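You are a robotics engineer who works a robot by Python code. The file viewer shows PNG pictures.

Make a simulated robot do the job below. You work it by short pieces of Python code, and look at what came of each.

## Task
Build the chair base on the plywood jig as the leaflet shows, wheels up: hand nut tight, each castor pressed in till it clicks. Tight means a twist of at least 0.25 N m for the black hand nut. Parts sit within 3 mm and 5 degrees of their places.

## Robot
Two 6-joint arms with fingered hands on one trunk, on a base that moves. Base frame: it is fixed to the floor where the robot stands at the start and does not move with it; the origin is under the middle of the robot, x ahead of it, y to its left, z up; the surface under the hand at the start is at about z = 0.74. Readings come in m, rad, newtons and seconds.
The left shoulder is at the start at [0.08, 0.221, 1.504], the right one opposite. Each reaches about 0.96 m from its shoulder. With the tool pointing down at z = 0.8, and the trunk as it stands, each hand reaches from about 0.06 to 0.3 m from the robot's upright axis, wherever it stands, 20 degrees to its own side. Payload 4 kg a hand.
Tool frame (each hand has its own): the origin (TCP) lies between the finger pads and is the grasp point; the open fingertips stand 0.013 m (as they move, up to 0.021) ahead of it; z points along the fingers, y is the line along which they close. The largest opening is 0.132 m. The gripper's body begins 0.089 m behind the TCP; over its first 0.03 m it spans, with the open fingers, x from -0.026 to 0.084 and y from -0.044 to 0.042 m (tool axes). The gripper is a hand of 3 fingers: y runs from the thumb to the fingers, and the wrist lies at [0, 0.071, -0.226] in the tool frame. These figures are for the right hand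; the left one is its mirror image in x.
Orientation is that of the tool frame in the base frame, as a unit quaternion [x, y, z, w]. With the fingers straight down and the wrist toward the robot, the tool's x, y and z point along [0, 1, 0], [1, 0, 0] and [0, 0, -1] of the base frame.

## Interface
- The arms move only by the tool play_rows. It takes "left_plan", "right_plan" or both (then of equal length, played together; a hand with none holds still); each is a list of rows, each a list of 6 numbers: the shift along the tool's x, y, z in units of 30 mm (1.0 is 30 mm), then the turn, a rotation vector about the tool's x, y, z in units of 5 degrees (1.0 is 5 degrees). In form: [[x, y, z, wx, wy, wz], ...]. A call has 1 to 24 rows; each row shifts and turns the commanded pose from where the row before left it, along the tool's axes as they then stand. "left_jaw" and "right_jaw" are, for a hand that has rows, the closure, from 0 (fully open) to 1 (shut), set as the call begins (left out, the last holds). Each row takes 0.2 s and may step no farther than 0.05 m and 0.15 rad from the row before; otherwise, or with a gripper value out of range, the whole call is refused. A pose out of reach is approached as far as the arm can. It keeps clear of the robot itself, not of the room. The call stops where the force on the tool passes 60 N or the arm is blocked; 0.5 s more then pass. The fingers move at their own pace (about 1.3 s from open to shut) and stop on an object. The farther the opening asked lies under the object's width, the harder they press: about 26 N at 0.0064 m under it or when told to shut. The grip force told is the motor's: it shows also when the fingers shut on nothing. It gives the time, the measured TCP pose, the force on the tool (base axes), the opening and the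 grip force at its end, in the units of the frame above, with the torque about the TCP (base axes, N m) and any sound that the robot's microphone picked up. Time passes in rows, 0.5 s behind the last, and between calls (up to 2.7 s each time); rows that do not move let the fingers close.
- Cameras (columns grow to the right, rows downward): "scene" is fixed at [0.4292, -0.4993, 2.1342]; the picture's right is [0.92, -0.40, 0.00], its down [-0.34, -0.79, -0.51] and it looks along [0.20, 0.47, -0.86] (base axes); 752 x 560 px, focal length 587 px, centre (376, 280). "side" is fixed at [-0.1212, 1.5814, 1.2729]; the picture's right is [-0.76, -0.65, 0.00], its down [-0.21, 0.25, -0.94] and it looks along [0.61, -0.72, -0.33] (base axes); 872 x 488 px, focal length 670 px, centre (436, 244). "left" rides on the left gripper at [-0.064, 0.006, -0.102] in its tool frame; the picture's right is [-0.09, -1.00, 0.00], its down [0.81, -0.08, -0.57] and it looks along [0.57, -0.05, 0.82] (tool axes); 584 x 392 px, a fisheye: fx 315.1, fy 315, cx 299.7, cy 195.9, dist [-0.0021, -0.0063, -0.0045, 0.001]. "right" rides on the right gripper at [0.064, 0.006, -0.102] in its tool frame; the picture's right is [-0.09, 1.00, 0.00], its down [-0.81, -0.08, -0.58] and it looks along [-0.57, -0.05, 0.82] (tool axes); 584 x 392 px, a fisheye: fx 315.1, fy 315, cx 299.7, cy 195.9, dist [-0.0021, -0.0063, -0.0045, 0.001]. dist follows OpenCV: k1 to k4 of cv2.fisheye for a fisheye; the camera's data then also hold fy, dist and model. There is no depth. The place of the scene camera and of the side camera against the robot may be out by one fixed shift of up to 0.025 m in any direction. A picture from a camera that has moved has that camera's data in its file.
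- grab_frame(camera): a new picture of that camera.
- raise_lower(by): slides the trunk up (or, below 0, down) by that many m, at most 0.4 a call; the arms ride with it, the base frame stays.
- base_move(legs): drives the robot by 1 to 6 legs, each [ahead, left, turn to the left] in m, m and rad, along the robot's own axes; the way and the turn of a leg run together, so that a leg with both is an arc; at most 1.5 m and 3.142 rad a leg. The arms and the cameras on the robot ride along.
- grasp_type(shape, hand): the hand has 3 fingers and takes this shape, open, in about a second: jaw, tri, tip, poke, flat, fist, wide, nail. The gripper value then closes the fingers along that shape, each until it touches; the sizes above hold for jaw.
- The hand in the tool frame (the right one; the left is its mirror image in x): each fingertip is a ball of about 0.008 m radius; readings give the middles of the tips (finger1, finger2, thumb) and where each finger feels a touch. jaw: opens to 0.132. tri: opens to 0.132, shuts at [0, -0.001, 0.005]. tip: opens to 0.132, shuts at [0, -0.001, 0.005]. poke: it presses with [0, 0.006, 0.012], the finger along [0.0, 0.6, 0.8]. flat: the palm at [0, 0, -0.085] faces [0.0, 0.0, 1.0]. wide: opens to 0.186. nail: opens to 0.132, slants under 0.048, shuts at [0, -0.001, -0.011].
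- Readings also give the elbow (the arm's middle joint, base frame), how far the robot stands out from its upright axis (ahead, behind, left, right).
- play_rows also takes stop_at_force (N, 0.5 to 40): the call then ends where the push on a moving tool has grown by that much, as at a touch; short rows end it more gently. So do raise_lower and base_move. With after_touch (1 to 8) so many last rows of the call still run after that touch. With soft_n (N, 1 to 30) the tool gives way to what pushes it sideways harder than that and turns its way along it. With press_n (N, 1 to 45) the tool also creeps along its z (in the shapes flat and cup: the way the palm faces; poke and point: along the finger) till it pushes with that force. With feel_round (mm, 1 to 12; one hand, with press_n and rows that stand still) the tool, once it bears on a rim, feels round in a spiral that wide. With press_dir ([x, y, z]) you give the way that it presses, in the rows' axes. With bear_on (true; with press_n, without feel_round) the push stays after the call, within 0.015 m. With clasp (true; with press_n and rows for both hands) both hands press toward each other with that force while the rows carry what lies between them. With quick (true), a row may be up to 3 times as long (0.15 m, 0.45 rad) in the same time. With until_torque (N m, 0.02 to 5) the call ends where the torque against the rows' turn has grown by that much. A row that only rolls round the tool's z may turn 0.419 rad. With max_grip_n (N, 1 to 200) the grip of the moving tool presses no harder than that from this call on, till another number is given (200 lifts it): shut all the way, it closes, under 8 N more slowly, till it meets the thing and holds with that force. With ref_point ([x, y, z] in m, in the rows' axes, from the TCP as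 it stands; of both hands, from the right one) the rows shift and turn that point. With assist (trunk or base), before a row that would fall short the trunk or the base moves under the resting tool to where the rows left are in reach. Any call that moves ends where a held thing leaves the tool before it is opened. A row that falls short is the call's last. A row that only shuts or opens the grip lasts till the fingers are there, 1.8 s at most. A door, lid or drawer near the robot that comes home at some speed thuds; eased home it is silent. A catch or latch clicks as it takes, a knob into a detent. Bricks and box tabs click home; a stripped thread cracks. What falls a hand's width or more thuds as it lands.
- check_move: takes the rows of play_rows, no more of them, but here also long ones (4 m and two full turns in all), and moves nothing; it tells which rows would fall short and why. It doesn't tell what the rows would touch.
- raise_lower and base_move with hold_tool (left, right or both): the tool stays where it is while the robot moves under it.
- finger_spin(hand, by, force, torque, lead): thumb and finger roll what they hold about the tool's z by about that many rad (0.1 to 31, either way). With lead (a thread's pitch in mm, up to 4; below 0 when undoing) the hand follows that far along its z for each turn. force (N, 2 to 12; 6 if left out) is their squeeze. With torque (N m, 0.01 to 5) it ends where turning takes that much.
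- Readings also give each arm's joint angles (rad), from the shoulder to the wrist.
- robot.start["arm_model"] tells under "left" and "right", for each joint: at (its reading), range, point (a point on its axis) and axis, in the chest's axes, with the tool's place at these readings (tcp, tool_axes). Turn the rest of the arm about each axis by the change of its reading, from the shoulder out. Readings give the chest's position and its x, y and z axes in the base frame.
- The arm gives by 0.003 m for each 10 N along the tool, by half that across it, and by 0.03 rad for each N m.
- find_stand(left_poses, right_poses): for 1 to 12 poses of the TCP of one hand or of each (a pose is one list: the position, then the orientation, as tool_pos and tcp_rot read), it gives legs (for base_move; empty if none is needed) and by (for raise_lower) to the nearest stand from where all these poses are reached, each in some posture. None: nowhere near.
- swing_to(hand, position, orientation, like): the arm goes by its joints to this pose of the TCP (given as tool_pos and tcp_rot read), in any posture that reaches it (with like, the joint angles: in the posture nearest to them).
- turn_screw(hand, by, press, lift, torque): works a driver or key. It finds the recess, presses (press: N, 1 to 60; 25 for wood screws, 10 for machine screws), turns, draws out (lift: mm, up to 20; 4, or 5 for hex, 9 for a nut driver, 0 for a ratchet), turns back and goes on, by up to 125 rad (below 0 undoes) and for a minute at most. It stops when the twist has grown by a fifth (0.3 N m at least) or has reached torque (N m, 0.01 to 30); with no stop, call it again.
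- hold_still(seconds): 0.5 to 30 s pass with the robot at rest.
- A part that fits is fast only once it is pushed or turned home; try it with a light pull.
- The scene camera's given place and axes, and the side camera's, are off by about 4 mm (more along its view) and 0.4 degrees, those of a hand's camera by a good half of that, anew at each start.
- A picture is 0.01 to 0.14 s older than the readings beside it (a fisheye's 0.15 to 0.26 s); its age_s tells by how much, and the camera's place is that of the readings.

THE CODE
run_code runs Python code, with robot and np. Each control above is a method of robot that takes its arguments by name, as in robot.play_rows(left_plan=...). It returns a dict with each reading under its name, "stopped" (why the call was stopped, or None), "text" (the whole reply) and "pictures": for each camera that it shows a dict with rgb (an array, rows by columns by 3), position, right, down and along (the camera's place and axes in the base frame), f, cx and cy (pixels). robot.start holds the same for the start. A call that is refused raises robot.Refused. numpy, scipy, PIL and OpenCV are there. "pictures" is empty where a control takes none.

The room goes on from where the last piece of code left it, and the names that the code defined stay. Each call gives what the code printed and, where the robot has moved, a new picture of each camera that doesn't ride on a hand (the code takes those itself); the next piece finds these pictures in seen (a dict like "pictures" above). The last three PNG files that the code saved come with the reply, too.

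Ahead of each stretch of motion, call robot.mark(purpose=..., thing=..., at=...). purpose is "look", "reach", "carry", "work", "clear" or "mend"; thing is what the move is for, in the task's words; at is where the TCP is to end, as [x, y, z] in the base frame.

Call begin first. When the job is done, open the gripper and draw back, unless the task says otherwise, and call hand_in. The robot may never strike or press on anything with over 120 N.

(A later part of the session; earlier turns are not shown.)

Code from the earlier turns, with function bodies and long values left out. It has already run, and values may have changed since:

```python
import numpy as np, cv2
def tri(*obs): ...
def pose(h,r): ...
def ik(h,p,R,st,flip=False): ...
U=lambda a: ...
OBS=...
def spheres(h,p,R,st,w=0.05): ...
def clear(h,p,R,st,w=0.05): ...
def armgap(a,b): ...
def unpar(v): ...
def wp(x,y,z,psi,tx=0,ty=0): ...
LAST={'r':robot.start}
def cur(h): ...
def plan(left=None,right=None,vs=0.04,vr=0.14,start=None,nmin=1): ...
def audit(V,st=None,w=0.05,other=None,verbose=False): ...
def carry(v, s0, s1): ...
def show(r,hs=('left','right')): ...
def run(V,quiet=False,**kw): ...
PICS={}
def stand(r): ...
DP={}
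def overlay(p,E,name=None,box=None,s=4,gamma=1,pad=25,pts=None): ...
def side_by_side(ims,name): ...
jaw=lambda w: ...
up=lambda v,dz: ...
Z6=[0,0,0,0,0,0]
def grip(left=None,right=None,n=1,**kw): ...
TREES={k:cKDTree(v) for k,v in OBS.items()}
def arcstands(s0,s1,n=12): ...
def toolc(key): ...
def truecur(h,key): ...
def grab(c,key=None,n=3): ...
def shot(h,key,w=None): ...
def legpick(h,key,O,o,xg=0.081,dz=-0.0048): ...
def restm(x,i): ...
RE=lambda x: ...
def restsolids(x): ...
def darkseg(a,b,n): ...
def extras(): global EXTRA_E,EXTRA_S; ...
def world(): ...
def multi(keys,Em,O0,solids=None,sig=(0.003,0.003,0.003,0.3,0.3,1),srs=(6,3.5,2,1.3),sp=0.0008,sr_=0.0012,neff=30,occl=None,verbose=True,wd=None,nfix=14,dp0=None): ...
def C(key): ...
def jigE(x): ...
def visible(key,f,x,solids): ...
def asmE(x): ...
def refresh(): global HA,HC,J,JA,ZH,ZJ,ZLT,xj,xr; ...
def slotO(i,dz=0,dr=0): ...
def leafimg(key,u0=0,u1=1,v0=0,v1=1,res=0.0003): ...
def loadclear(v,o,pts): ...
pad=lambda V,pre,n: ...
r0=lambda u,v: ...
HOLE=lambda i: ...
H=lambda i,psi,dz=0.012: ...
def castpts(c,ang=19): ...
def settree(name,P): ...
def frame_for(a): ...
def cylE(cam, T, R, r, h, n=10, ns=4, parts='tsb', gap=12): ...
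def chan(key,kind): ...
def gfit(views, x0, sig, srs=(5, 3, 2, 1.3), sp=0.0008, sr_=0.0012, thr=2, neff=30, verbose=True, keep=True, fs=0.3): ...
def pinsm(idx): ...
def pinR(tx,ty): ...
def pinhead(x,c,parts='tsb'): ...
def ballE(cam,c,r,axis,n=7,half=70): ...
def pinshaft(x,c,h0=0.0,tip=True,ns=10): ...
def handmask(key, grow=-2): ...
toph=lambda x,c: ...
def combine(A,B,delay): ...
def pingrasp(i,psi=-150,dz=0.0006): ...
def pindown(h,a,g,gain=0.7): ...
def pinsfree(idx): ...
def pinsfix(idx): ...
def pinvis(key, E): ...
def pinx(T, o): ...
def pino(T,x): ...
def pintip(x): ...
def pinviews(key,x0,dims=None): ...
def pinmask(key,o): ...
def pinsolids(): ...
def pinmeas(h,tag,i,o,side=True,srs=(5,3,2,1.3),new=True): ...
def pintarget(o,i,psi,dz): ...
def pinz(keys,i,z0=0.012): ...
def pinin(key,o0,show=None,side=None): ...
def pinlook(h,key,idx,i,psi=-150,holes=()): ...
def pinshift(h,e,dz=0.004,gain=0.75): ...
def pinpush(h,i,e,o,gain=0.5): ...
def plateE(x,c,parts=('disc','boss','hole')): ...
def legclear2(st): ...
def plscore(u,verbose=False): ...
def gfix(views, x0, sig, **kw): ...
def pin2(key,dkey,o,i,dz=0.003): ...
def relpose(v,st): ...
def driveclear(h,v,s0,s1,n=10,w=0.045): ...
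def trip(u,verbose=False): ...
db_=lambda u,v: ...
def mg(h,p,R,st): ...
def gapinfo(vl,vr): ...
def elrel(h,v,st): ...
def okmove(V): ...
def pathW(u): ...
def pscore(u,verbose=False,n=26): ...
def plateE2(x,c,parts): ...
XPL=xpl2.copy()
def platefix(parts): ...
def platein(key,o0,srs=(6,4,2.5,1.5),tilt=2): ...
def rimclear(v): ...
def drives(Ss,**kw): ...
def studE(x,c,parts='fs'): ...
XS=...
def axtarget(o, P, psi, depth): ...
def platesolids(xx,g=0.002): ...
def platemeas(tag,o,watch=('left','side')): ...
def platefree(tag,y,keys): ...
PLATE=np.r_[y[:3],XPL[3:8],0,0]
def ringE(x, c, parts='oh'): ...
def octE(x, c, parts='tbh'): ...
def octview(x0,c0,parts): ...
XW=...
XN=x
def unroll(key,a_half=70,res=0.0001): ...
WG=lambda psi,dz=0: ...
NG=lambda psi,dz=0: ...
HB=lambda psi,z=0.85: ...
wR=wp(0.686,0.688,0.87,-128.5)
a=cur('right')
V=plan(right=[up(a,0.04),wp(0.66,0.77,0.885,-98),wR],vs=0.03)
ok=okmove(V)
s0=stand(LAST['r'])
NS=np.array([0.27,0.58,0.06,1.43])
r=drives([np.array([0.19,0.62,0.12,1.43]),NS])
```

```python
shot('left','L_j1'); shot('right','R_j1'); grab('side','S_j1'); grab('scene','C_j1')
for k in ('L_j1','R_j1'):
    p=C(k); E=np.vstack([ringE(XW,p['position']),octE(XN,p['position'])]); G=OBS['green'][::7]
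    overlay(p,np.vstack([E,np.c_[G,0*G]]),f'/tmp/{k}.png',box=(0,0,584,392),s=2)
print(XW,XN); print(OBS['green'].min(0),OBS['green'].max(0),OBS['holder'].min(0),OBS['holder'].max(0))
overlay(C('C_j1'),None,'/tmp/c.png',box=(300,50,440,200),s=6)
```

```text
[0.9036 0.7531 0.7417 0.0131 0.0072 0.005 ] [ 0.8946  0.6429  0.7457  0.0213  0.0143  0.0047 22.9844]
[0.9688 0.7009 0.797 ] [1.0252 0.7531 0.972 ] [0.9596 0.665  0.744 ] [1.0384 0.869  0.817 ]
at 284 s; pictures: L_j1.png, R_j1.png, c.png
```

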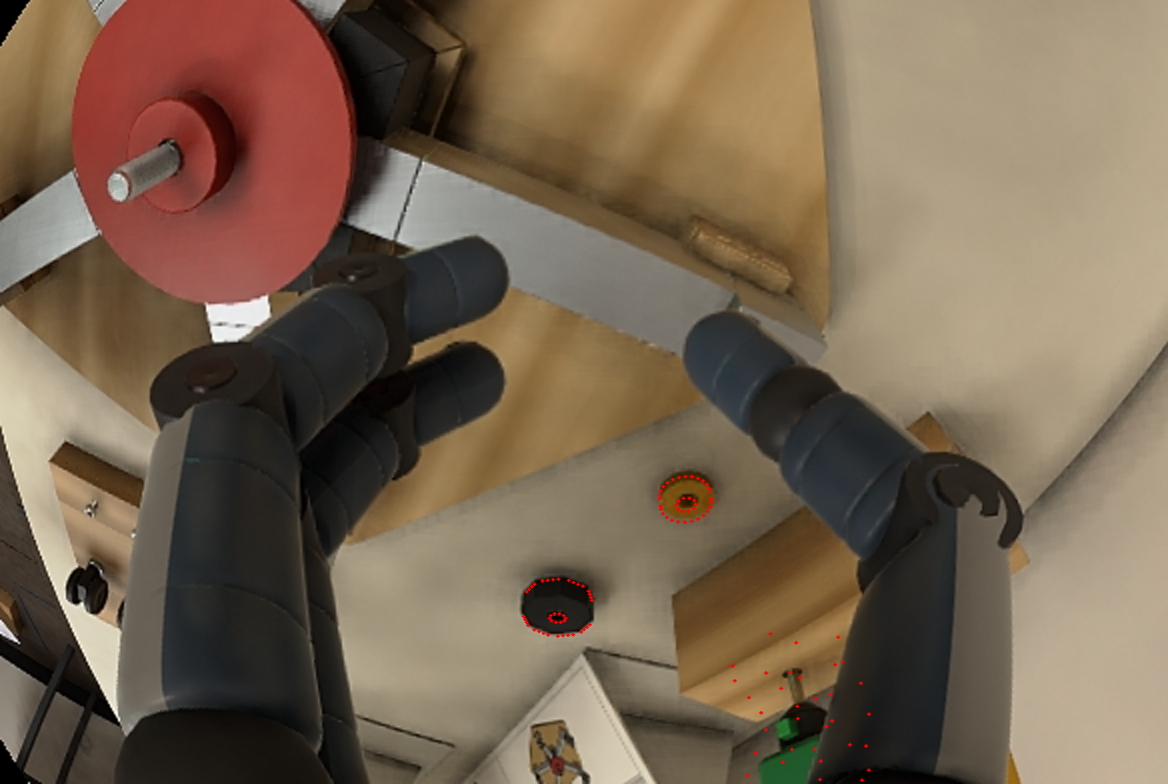

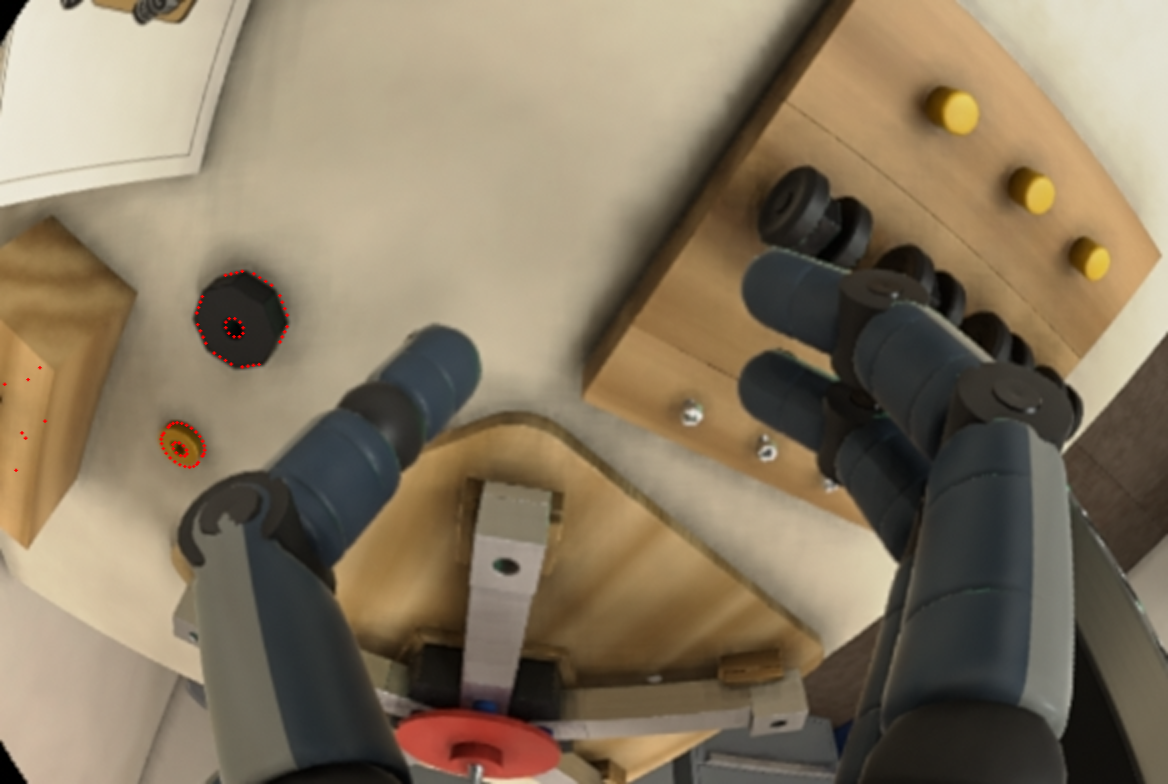

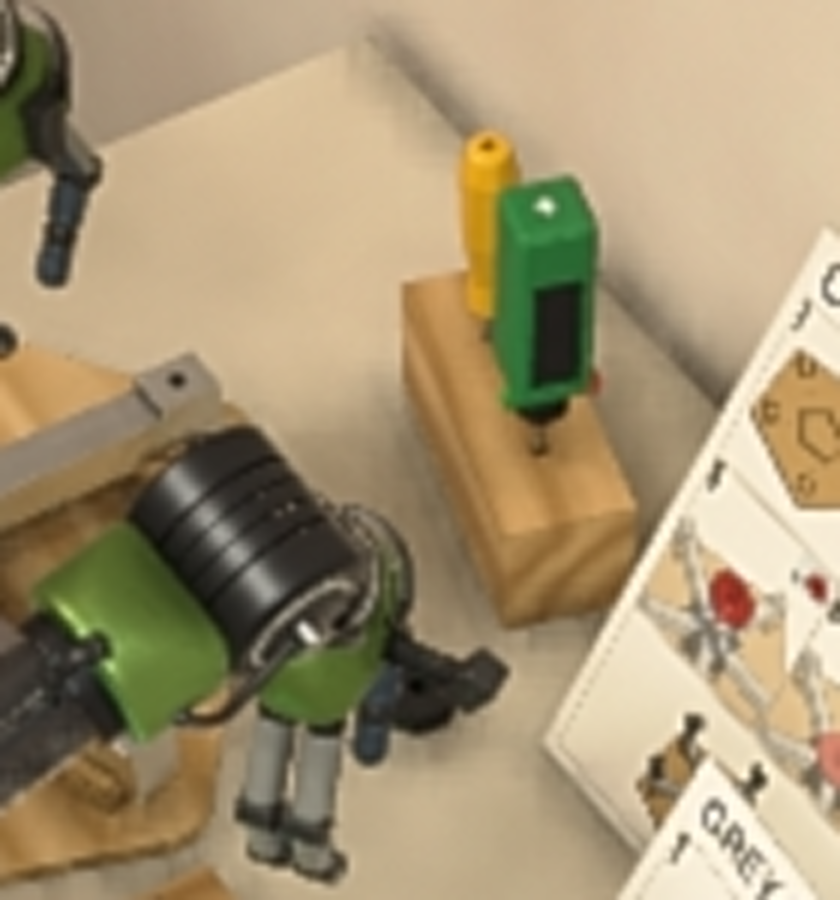

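```python
st=stand(LAST['r'])
for psi in (-105,-115,-125,-135,-145,-155):
    v=WG(psi); p,R=unpar(v); s=ik('left',p,R,st); c,r_=spheres('left',p,R,st,0.06)
    print(psi,round(mg('left',p,R,st),2),None if s is None else s[0].round(2),{k:round(float((t.query(c)[0]-r_).min()),3) for k,t in TREES.items() if (t.query(c)[0]-r_).min()<0.08},'gap',round(armgap((c,r_),spheres('right',*unpar(cur('right')),st,0.05)),3))
H=OBS['holder']; print(H[np.abs(H[:,1]-0.78)<0.01].min(0),H[np.abs(H[:,1]-0.68)<0.01].min(0))
print(clear('right',*unpar(cur('right')),st,0.132),clear('left',*unpar(cur('left')),st,0.132))
print(robot.start['text'][:1500])
```

```text
-105 0.12 [-0.28  0.69  0.45 -0.75 -1.22 -1.31] {'green': 0.014, 'yellow': 0.042, 'holder': 0.031} gap 0.089
-115 0.22 [-0.28  0.6   0.62 -0.75 -1.16 -1.5 ] {'green': 0.014, 'yellow': 0.042, 'holder': 0.031} gap 0.088
-125 0.29 [-0.27  0.53  0.73 -0.74 -1.08 -1.67] {'green': 0.014, 'yellow': 0.042, 'holder': 0.024} gap 0.09
-135 0.34 [-0.26  0.48  0.81 -0.7  -0.99 -1.86] {'green': 0.014, 'yellow': 0.04, 'holder': 0.018} gap 0.095
-145 0.38 [-0.24  0.44  0.88 -0.63 -0.9  -2.05] {'green': 0.014, 'yellow': 0.036, 'holder': 0.012} gap 0.103
-155 0.41 [-0.23  0.41  0.93 -0.53 -0.81 -2.28] {'green': 0.014, 'yellow': 0.034, 'holder': 0.007} gap 0.112
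[0.9673 0.7747 0.744 ] [0.9603 0.675  0.744 ]
(np.float64(0.0866572326898832), 'leafD') (np.float64(0.14127478008615785), 'holder')
clock: 0.0
left_tool_pos: [0.7289, 0.2214, 0.9727]
left_tcp_rot: [0.685, 0.686, 0.174, 0.174]
left_force: [0.3, 0.5, 0.6]
left_torque: [-0.03, -0.04, -0.02]
left_gripper_width: 0.1321
left_grip_force: 0.1
left_shape: jaw
left_fingertips: [[-0.0117, 0.0738, 0.005], [0.0121, 0.0736, 0.0053], [-0.0004, -0.0747, 0.0039]]
left_joint angles: [0.0, 0.639, 0.0, 0.99, 0.0, -1.826, 0.0]
left_elbow: [0.3335, 0.2205, 1.2251]
right_tool_pos: [0.653, -0.1969, 0.9526]
right_tcp_rot: [0.707, 0.707, -0.001, -0.001]
right_force: [-0.7, 0.3, 0.4]
right_torque: [-0.02, 0.02, 0.0]
right_gripper_width: 0.1322
right_grip_force: 0.0
right_shape: jaw
right_fingertips: [[0.0125, 0.0737, 0.0057], [-0.012, 0.0741, 0.005], [-0.0001, -0.0753, 0.0043]]
right_joint angles: [-0.037, 0.899, 0.0, 0.431, 0.026, -2.023, 0.04]
right_elbow: [0.3989, -0.2084, 1.299]
trunk travel left (down, up): [-0.756, 0.084]
robot x, y, heading: [0.001, -0.0009, 0.006]
stands out: [0.807, 0.29, 0.293, 0.295]
chest position: [0.0058, 0.0004, 1.5041]
chest axes: [[1.0, 0.0, -0.0038], [0.0, 1.0, -0.0001], [0.0038, 0.0001, 1.0]]
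at 284 s; pictures: none, as the robot has not moved
```

```python
robot.mark(purpose='reach',thing='brass washer',at=[float(XW[0]),float(XW[1]),0.757])
r=robot.grasp_type(shape='nail',hand='left'); LAST['r']=r; show(r,('left',)); print(r['left_fingertips'])
a=cur('left'); g=WG(-125,0.035)
V=plan(left=[wp(0.85,0.805,0.862,-136),wp(0.893,0.762,0.822,-126),g],vs=0.025); audit(V,w=0.06); print(okmove(V)); print(V['left'].round(3))
```

```text
left [   0.7744    0.8658    0.8752 -151.1809   -0.1749   -0.2959] F [-0.2, 0.7, -0.5] T [0.04, -0.02, 0.05] w 0.1323 g 0.2
  stand [0.2717 0.5828 0.0595 1.4323] t 284.6 []
[[-0.0123, 0.0732, 0.006], [0.0124, 0.0728, 0.0066], [-0.0006, -0.0736, 0.0051]]
left: 11 rows, joint margin 0.32 (row 0, joint 5), max step 0.13, clear 0.014 green (row 11), end q [-0.27  0.47  0.94 -0.69 -1.19 -1.78]
   arm gap 0.095 (row 11)
(True, 'every row is in reach')
[[   0.774    0.866    0.875 -151.181   -0.175   -0.296]
 [   0.781    0.861    0.875 -149.989   -0.155   -0.262]
 [   0.794    0.851    0.874 -147.423   -0.112   -0.19 ]
 [   0.812    0.838    0.872 -143.983   -0.061   -0.104]
 [   0.829    0.824    0.868 -140.525   -0.022   -0.037]
 [   0.845    0.809    0.864 -137.047   -0.001   -0.002]
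 [   0.861    0.795    0.857 -133.487    0.       0.   ]
 [   0.874    0.781    0.846 -130.006    0.       0.   ]
 [   0.886    0.768    0.832 -127.121    0.       0.   ]
 [   0.897    0.759    0.815 -125.587    0.       0.   ]
 [   0.902    0.755    0.799 -125.068    0.       0.   ]
 [   0.904    0.753    0.792 -125.       0.       0.   ]]
at 285 s; pictures: scene, side
```

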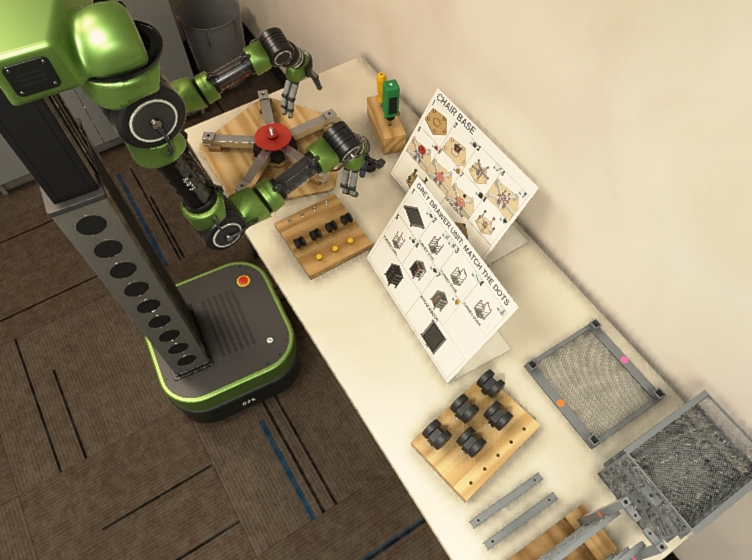

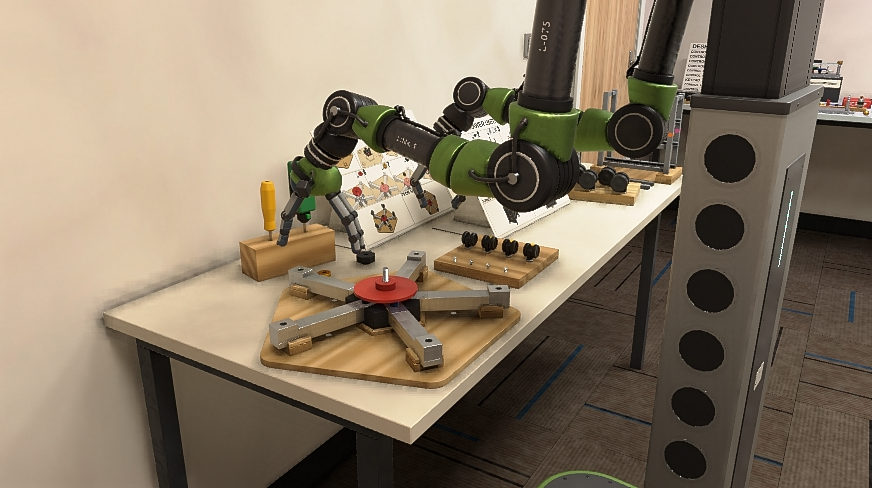

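```python
r=run(V,left_jaw=jaw(0.038)); print(r['left_fingertips'])
shot('left','L_j2'); shot('right','R_j2'); grab('side','S_j2')
ims=[]
for k in ('L_j2','R_j2'):
    p=C(k); E=ringE(XW,p['position']); ims.append(overlay(p,E,None,box=(0,0,584,392),s=1.5,pts=[pose('left',r)[0]]))
side_by_side(ims,'/tmp/a.png')
```

```text
left [   0.9028    0.7531    0.7936 -125.0224    0.       -0.    ] F [-0.3, -0.1, 0.1] T [0.0, 0.0, 0.03] w 0.0388 g 0.0
  stand [0.2707 0.5812 0.0595 1.4303] t 287.3 ["left joints allow a turn about the tool's z of: [0.873, -0.698]"]
[[-0.012, 0.0273, -0.0111], [0.012, 0.0271, -0.0112], [-0.0001, -0.0273, -0.0121]]
at 287 s; pictures: scene, side, a.png
```

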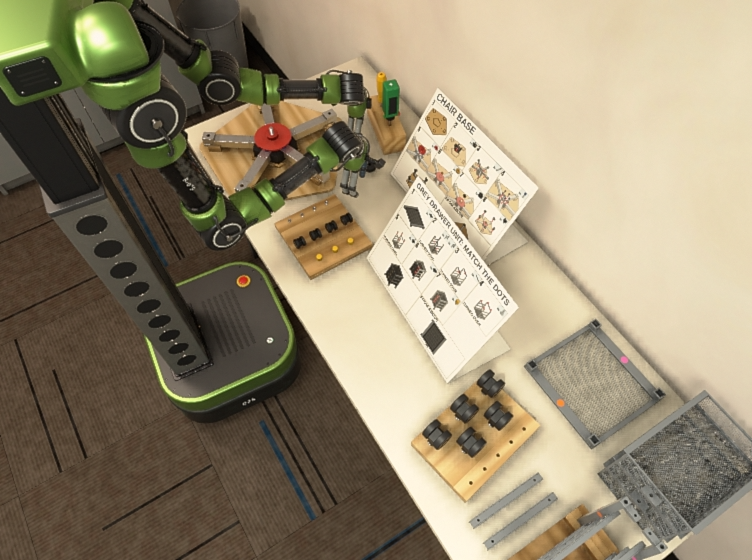

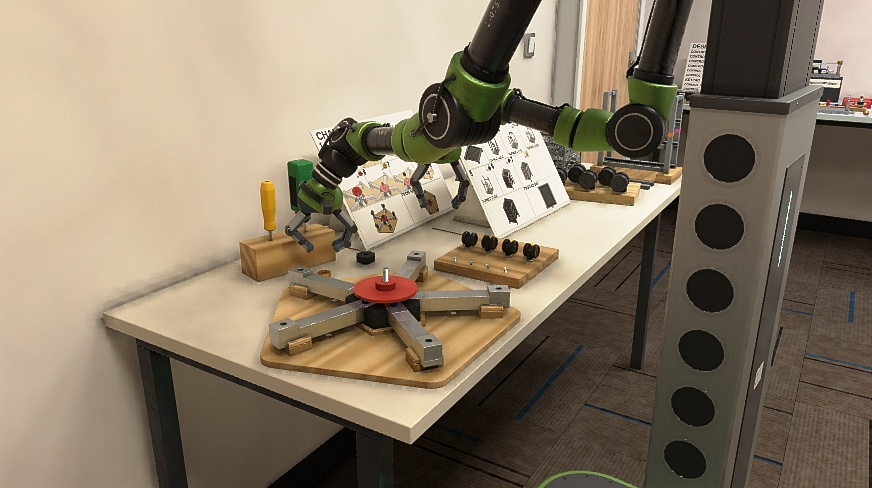

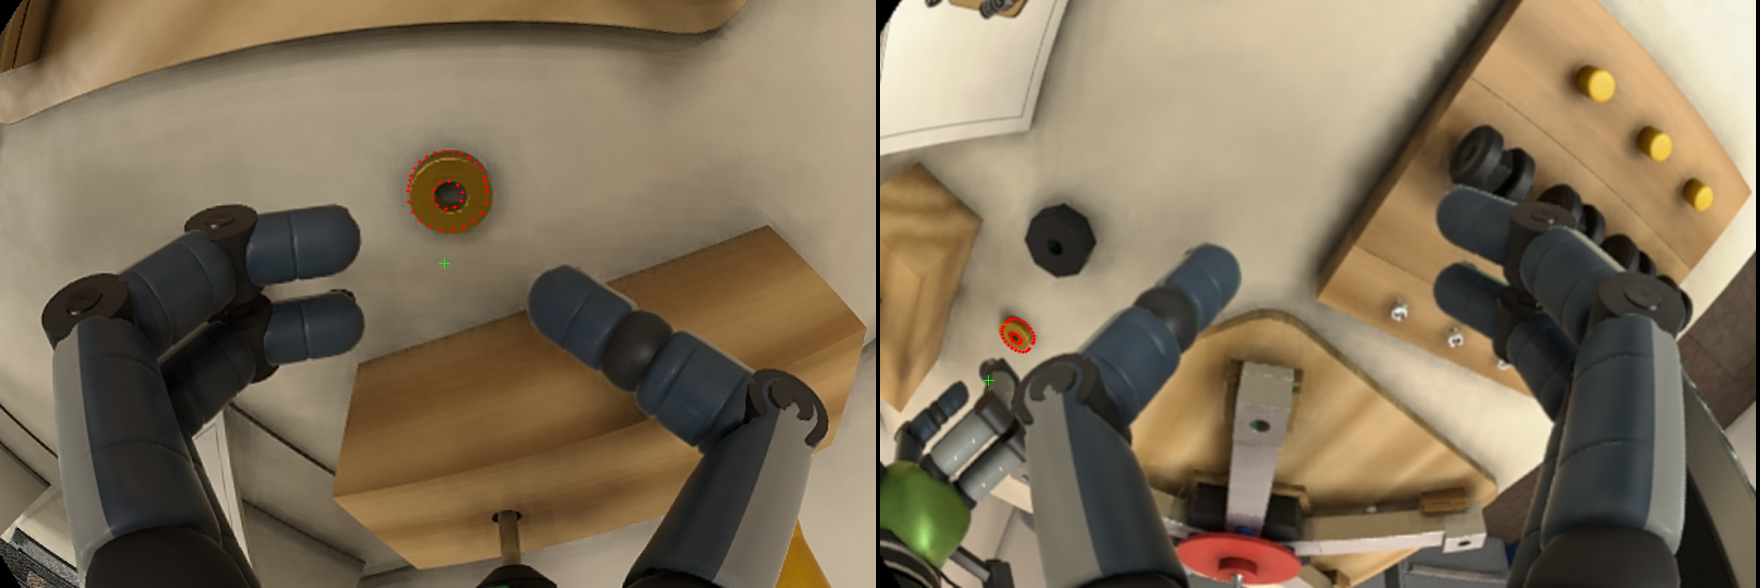

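```python
for k in ('L_j2','L_j1','R_j1','R_j2'): PICS[k]['mask']=None
x=gfit([(k,'rgb',lambda x,c:ringE(x,c,'oh')) for k in ('L_j2','L_j1','R_j1')],XW,[0.003,0.003,0.0004,0.001,0.0015,0.001],srs=(4,2.5,1.5))
XW2=x
p=C('L_j2'); a=overlay(p,ringE(x,p['position'],'ohn'),None,s=8,pad=15,gamma=0.7)
b=overlay(C('S_j2'),None,None,box=(270,200,380,290),s=8,gamma=0.7)
side_by_side([a,b],'/tmp/a.png'); print(truecur('left','L_j2'))
```

```text
gfit [0.9041, 0.7545, 0.7414, 0.0136, 0.0077, 0.0053] 
  sd [0.0005, 0.0006, 0.0004, 0.0001, 0.0002, 0.0001] {'L_j2': [-0.0, 0.4, -1.0], 'L_j1': [0.9, -0.8, 1.1], 'R_j1': [-0.9, 0.3, 0.8]} [('L_j2', 38, 0.13), ('L_j1', 38, 0.15), ('R_j1', 38, 0.15)]
[   0.9032    0.7532    0.792  -125.0455    0.0165   -0.0561]
at 287 s; pictures: a.png
```

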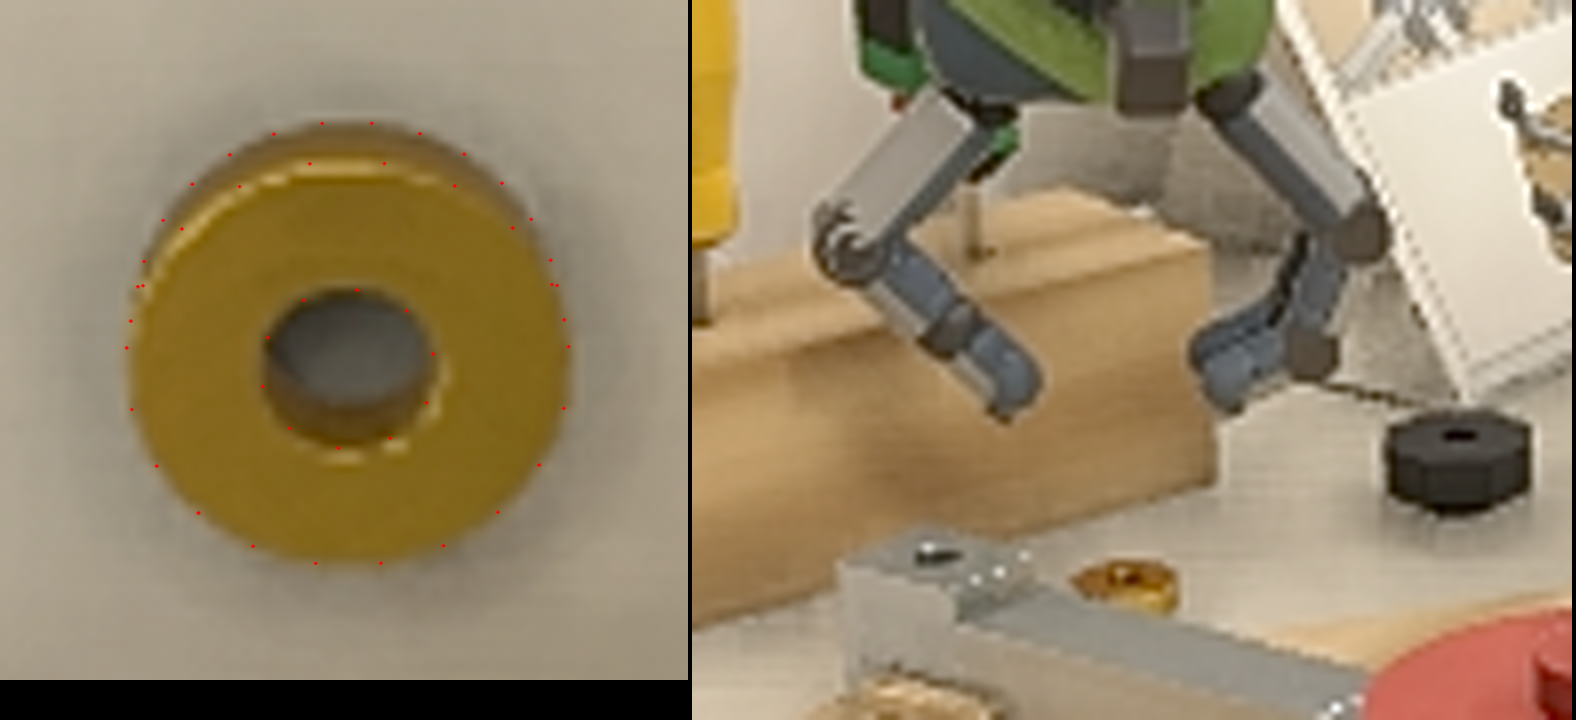

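```python
K,e=tri((C('L_j2'),527,267),(C('S_j2'),289.75,230.6)); p,R=toolc('L_j2'); kt=R.T@(K-p); print('knuckle',K,e,kt)
g=wp(*(XW2[:2]-0.0018*U(-125)),0.7465,-125); pk=unpar(g)[0]+unpar(g)[1]@kt; print('gap to block',TREES['holder'].query(pk)[0]-0.012)
a=cur('left'); d=g-truecur('left','L_j2'); d[3:]=0; d[:2]*=0.8; print(d)
if TREES['holder'].query(pk)[0]-0.012>0.006:
    V=plan(left=[a+d*[1,1,0.5,0,0,0],a+d],vs=0.012); r=run(V)
    if not r['stopped'] and abs(r['left_force'][2])<4:
        r=robot.play_rows(left_plan=[Z6]*4,press_n=3); LAST['r']=r; show(r,('left',)); print(r['left_fingertips'],r['left_touch'] if 'left_touch' in r else None)
    shot('left','L_j3'); PICS['L_j3']['mask']=None
    overlay(C('L_j3'),ringE(XW2,C('L_j3')['position']),'/tmp/a.png',box=(150,80,450,300),s=4,gamma=0.7,pts=[pose('left',r)[0]])
```

```text
knuckle [0.9323 0.8121 0.8471] [0.0013 0.0013] [-0.01   -0.0649 -0.0552]
gap to block 0.023719498145649793
[ 0.0015  0.0022 -0.0455  0.      0.      0.    ]
left [   0.9046    0.7545    0.7471 -125.0224    0.       -0.    ] F [0.4, 0.0, -0.5] T [0.02, -0.01, 0.0] w 0.0388 g 0.0
  stand [0.2708 0.5812 0.0595 1.4303] t 289.6 ["left joints allow a turn about the tool's z of: [0.873, -0.349]"]
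left [   0.9054    0.7547    0.7423 -125.0224   -0.0345   -0.1092] F [-1.5, 0.2, 0.2] T [-0.04, 0.01, 0.04] w 0.0388 g 0.0
  stand [0.2709 0.5812 0.0595 1.4303] t 290.8 ["left joints allow a turn about the tool's z of: [0.873, -0.175]"]
[[-0.012, 0.0273, -0.0111], [0.012, 0.0271, -0.0112], [-0.0001, -0.0273, -0.0121]] None
at 291 s; pictures: scene, side, a.png
```

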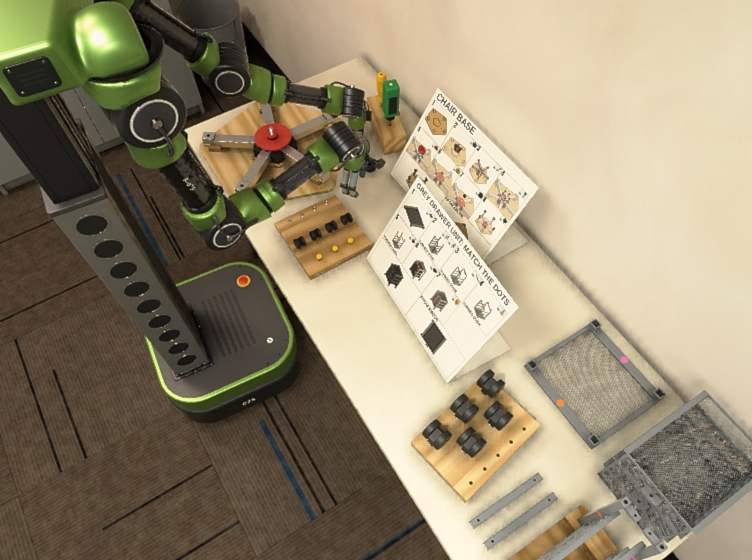

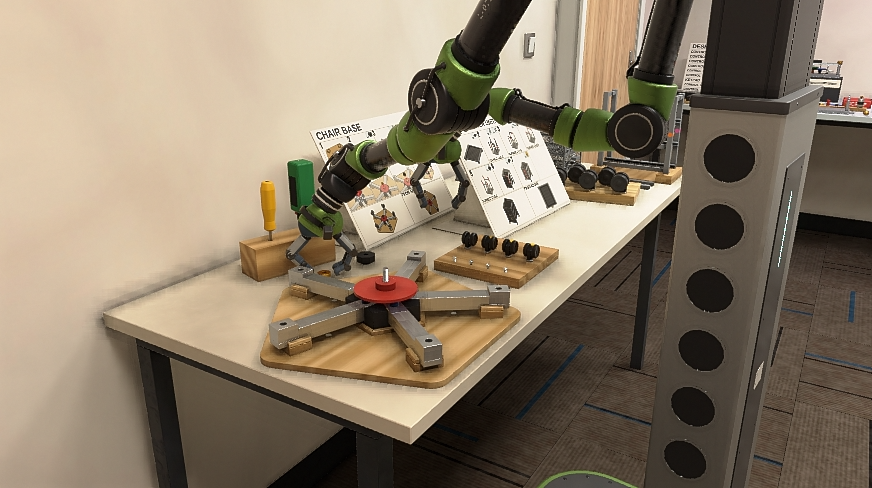

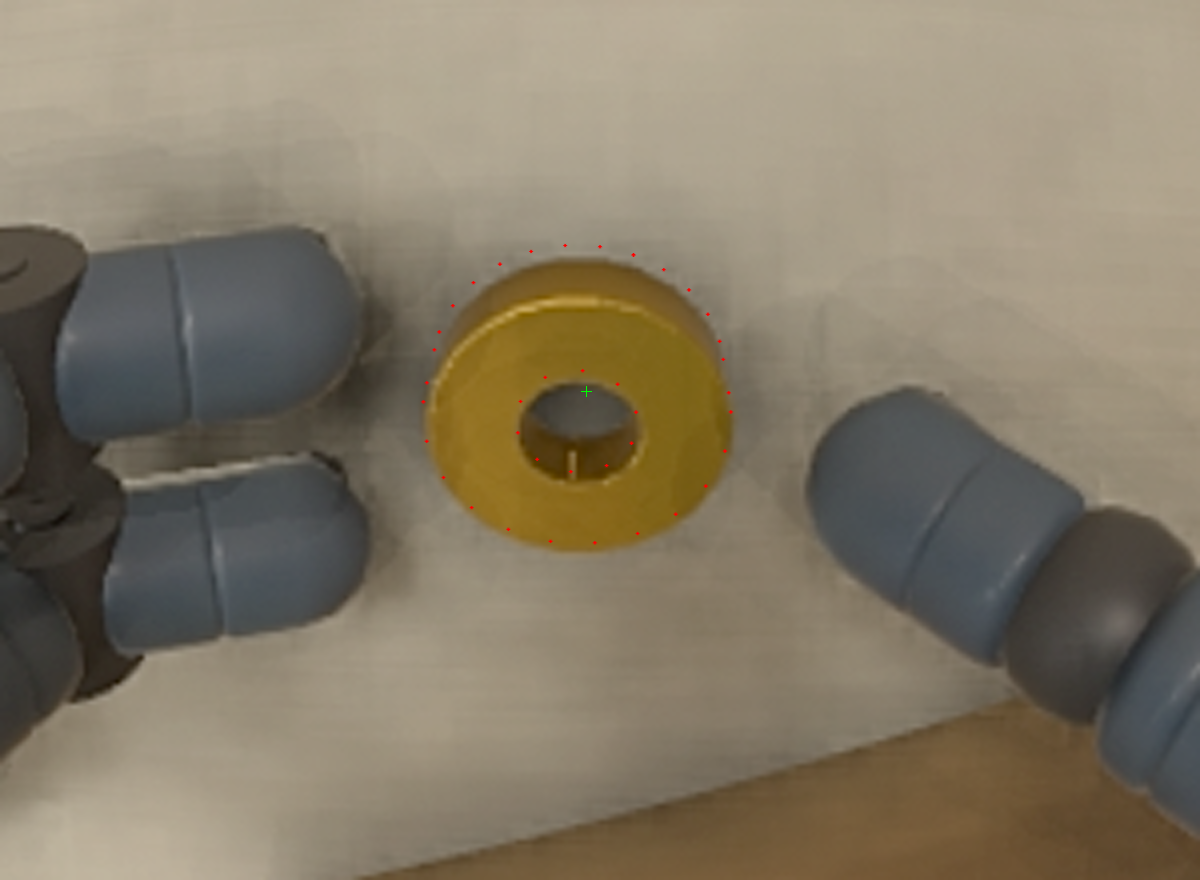

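```python
def ringin(key,h,x0,sig=(0.003,0.003,0.003,1e-4,2e-4,1e-4,3,3),parts='ohn'):
    DP[key]=np.zeros(6)
    x=gfit([(key,'rgb',lambda x,c:ringE(x,c,parts))],np.r_[x0[:6],0,0] if len(x0)==6 else x0,sig,srs=(6,4,2.5,1.5),sp=1e-5,sr_=1e-5)
    p,R=toolc(key); print('in tool: bottom centre',(R.T@(x[:3]-p)).round(4),'axis',(R.T@pinR(*x[6:8])[:,2]).round(3)); return x
x=ringin('L_j3','left',XW2)
r=robot.play_rows(left_plan=[Z6]*5,press_n=3); LAST['r']=r; show(r,('left',)); print(r['text'].split('\n')[0])
```

```text
gfit [0.9054, 0.7539, 0.7413, 0.0136, 0.0076, 0.0054, 0.1246, 0.4322] 
  sd [0.0004, 0.0002, 0.0007, 0.0001, 0.0002, 0.0001, 0.5447, 0.5665] {'L_j3': [-0.0, 0.0, 0.0]} [('L_j3', 44, 0.19)]
in tool: bottom centre [0.0009 0.0005 0.0006] axis [-0.003 -0.004 -1.   ]
left [   0.9045    0.7556    0.7374 -125.0224    0.0345    0.1092] F [-1.7, 0.0, 4.5] T [0.07, -0.09, 0.01] w 0.0386 g 0.1
  stand [0.2715 0.5799 0.0596 1.4311] t 292.2 ["left joints allow a turn about the tool's z of: [0.873, -0.175]", 'left_touch: [-, -, [-0.0009, -0.0271, -0.0018]]']
clock: 292.2
at 292 s; pictures: scene, side
```

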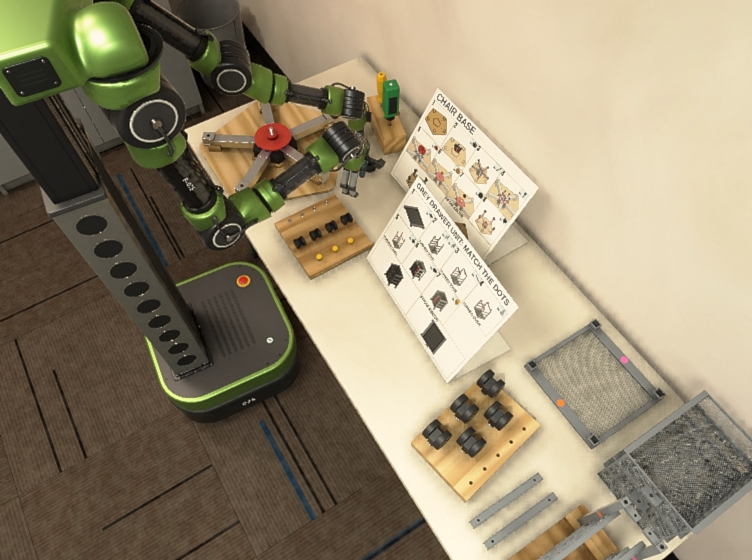

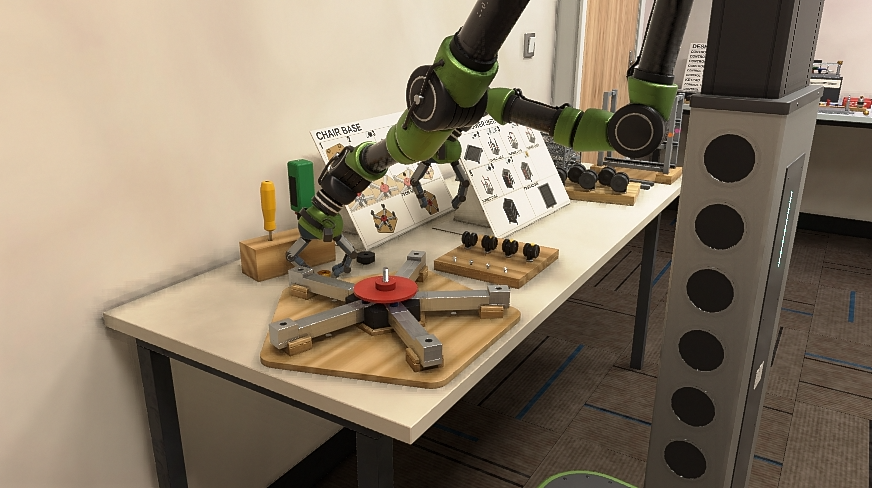

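```python
r=robot.play_rows(left_plan=[Z6]*6,left_jaw=1.0,max_grip_n=5,press_n=3); LAST['r']=r; show(r,('left',)); print(r['left_fingertips'])
shot('left','L_j4'); PICS['L_j4']['mask']=None
x=ringin('L_j4','left',XW2)
overlay(C('L_j4'),ringE(x,C('L_j4')['position']),'/tmp/a.png',box=(150,80,450,300),s=4,gamma=0.7,pts=[pose('left',r)[0]])
```

```text
left [   0.9037    0.7538    0.7387 -125.0224    0.       -0.    ] F [0.9, -0.6, 2.8] T [-0.01, 0.02, 0.02] w 0.0203 g 4.9
  stand [0.2719 0.5797 0.0594 1.431 ] t 294.1 ["left joints allow a turn about the tool's z of: [0.873, -0.175]", 'left_touch: [[-0.0072, 0.0105, -0.0061], [0.0065, 0.0126, -0.0068], [0.0, -0.0135, -0.0082]]']
[[-0.012, 0.0158, -0.0114], [0.0124, 0.0182, -0.0106], [0.0004, -0.0184, -0.0135]]
gfit [0.904, 0.7539, 0.7429, 0.0136, 0.0077, 0.0054, 1.4774, -0.4191] 
  sd [0.0004, 0.0002, 0.0007, 0.0001, 0.0002, 0.0001, 0.6212, 0.6457] {'L_j4': [0.0, 0.0, -0.0]} [('L_j4', 36, 0.21)]
in tool: bottom centre [-0.0001  0.0005 -0.0047] axis [ 0.026 -0.007 -1.   ]
at 294 s; pictures: scene, side, a.png
```

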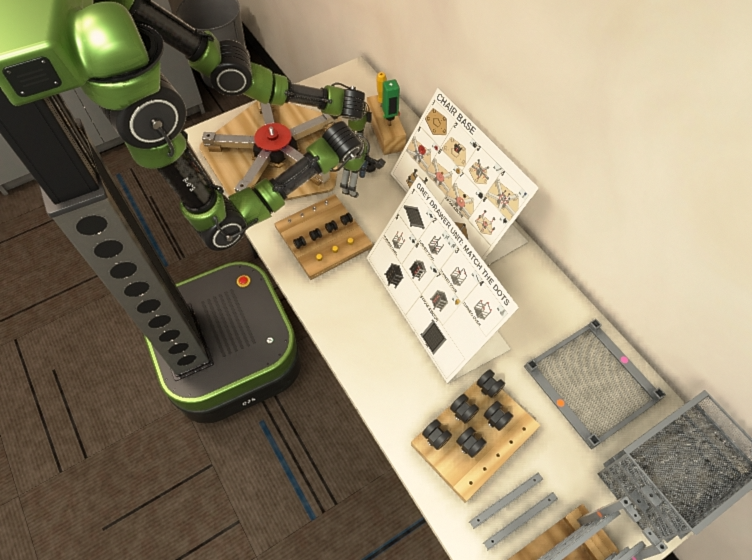

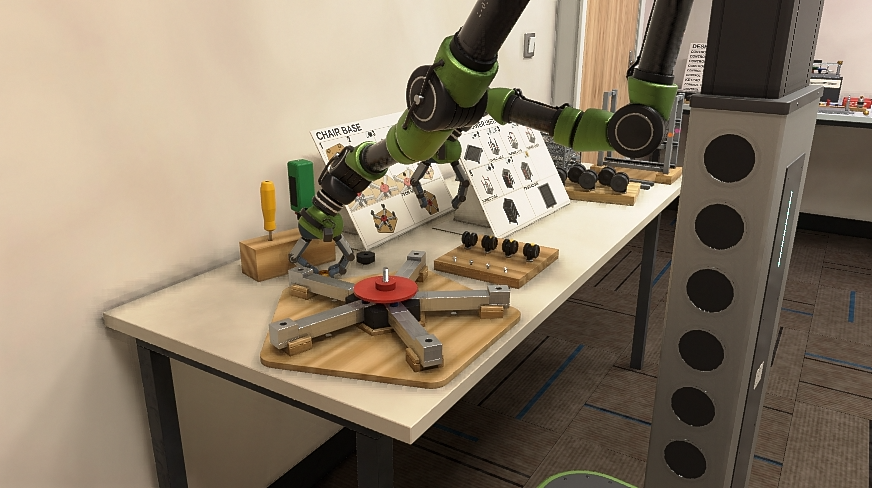

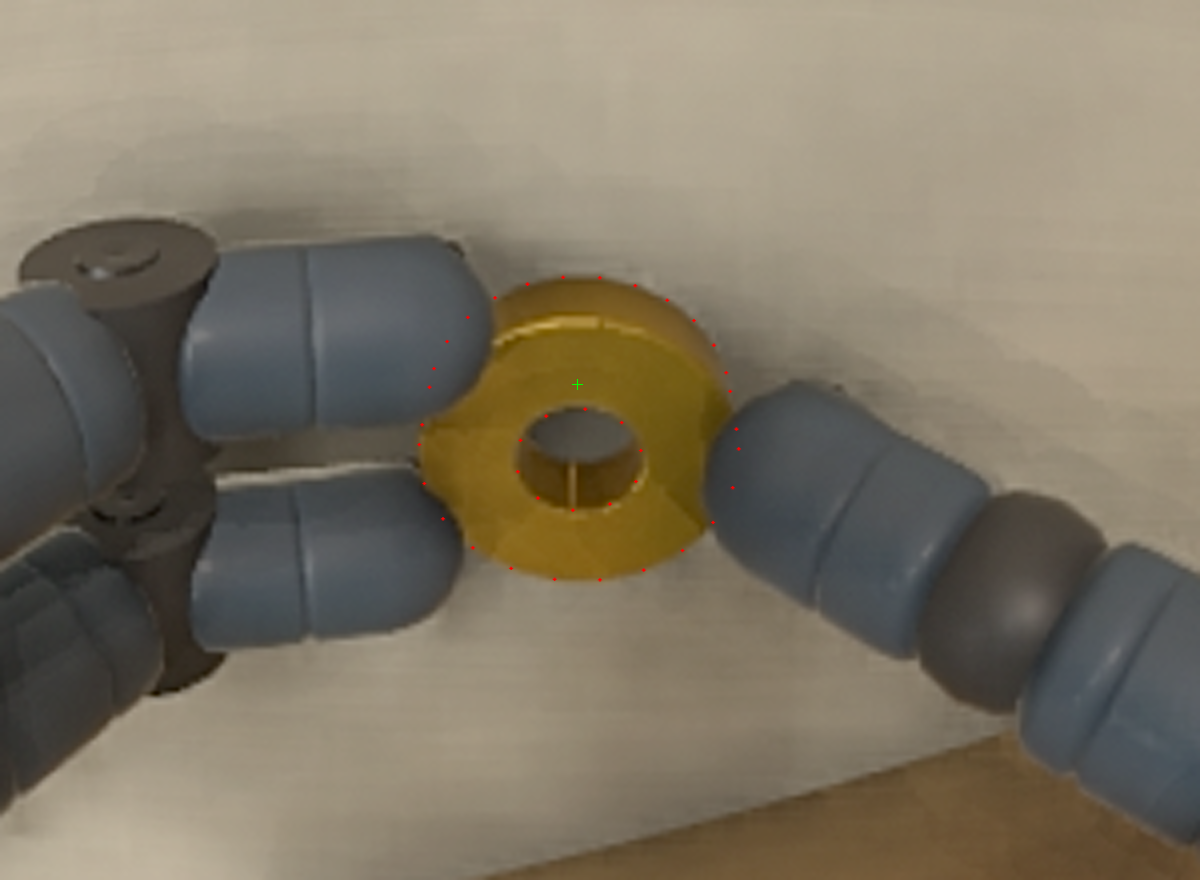

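```python
robot.mark(purpose='carry',thing='brass washer',at=[float(XS[0]),float(XS[1]),0.818])
a=cur('left'); V={'left':np.array([a,up(a,0.004),up(a,0.010),up(a,0.018),up(a,0.025)])}
r=run(V); print(r['left_fingertips'])
shot('left','L_j5'); PICS['L_j5']['mask']=None
x=ringin('L_j5','left',np.r_[x[:3]+pose('left',r)[0]-toolc('L_j4')[0],x[3:]])
overlay(C('L_j5'),ringE(x,C('L_j5')['position']),'/tmp/a.png',box=(150,80,450,300),s=4,gamma=0.7,pts=[pose('left',r)[0]])
```

```text
left [   0.9041    0.7552    0.7604 -125.0224    0.       -0.    ] F [0.2, -0.5, -0.7] T [0.03, -0.02, -0.01] w 0.0198 g 5.1
  stand [0.2728 0.5797 0.0595 1.4301] t 295.5 ["left joints allow a turn about the tool's z of: [0.873, -0.524]", 'left_touch: [[-0.0068, 0.0115, -0.0065], [0.0062, 0.0132, -0.0078], [0.0018, -0.0121, -0.0101]]']
[[-0.012, 0.0158, -0.0114], [0.0124, 0.0182, -0.0106], [0.0004, -0.0184, -0.0135]]
gfit [0.9048, 0.7539, 0.7644, 0.0136, 0.0078, 0.0054, 0.1234, 1.7922] 
  sd [0.0004, 0.0002, 0.0007, 0.0001, 0.0002, 0.0001, 0.5822, 0.5444] {'L_j5': [-0.0, 0.0, 0.0]} [('L_j5', 37, 0.29)]
in tool: bottom centre [ 0.0009  0.0003 -0.0033] axis [-0.016 -0.026 -1.   ]
at 296 s; pictures: scene, side, a.png
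```

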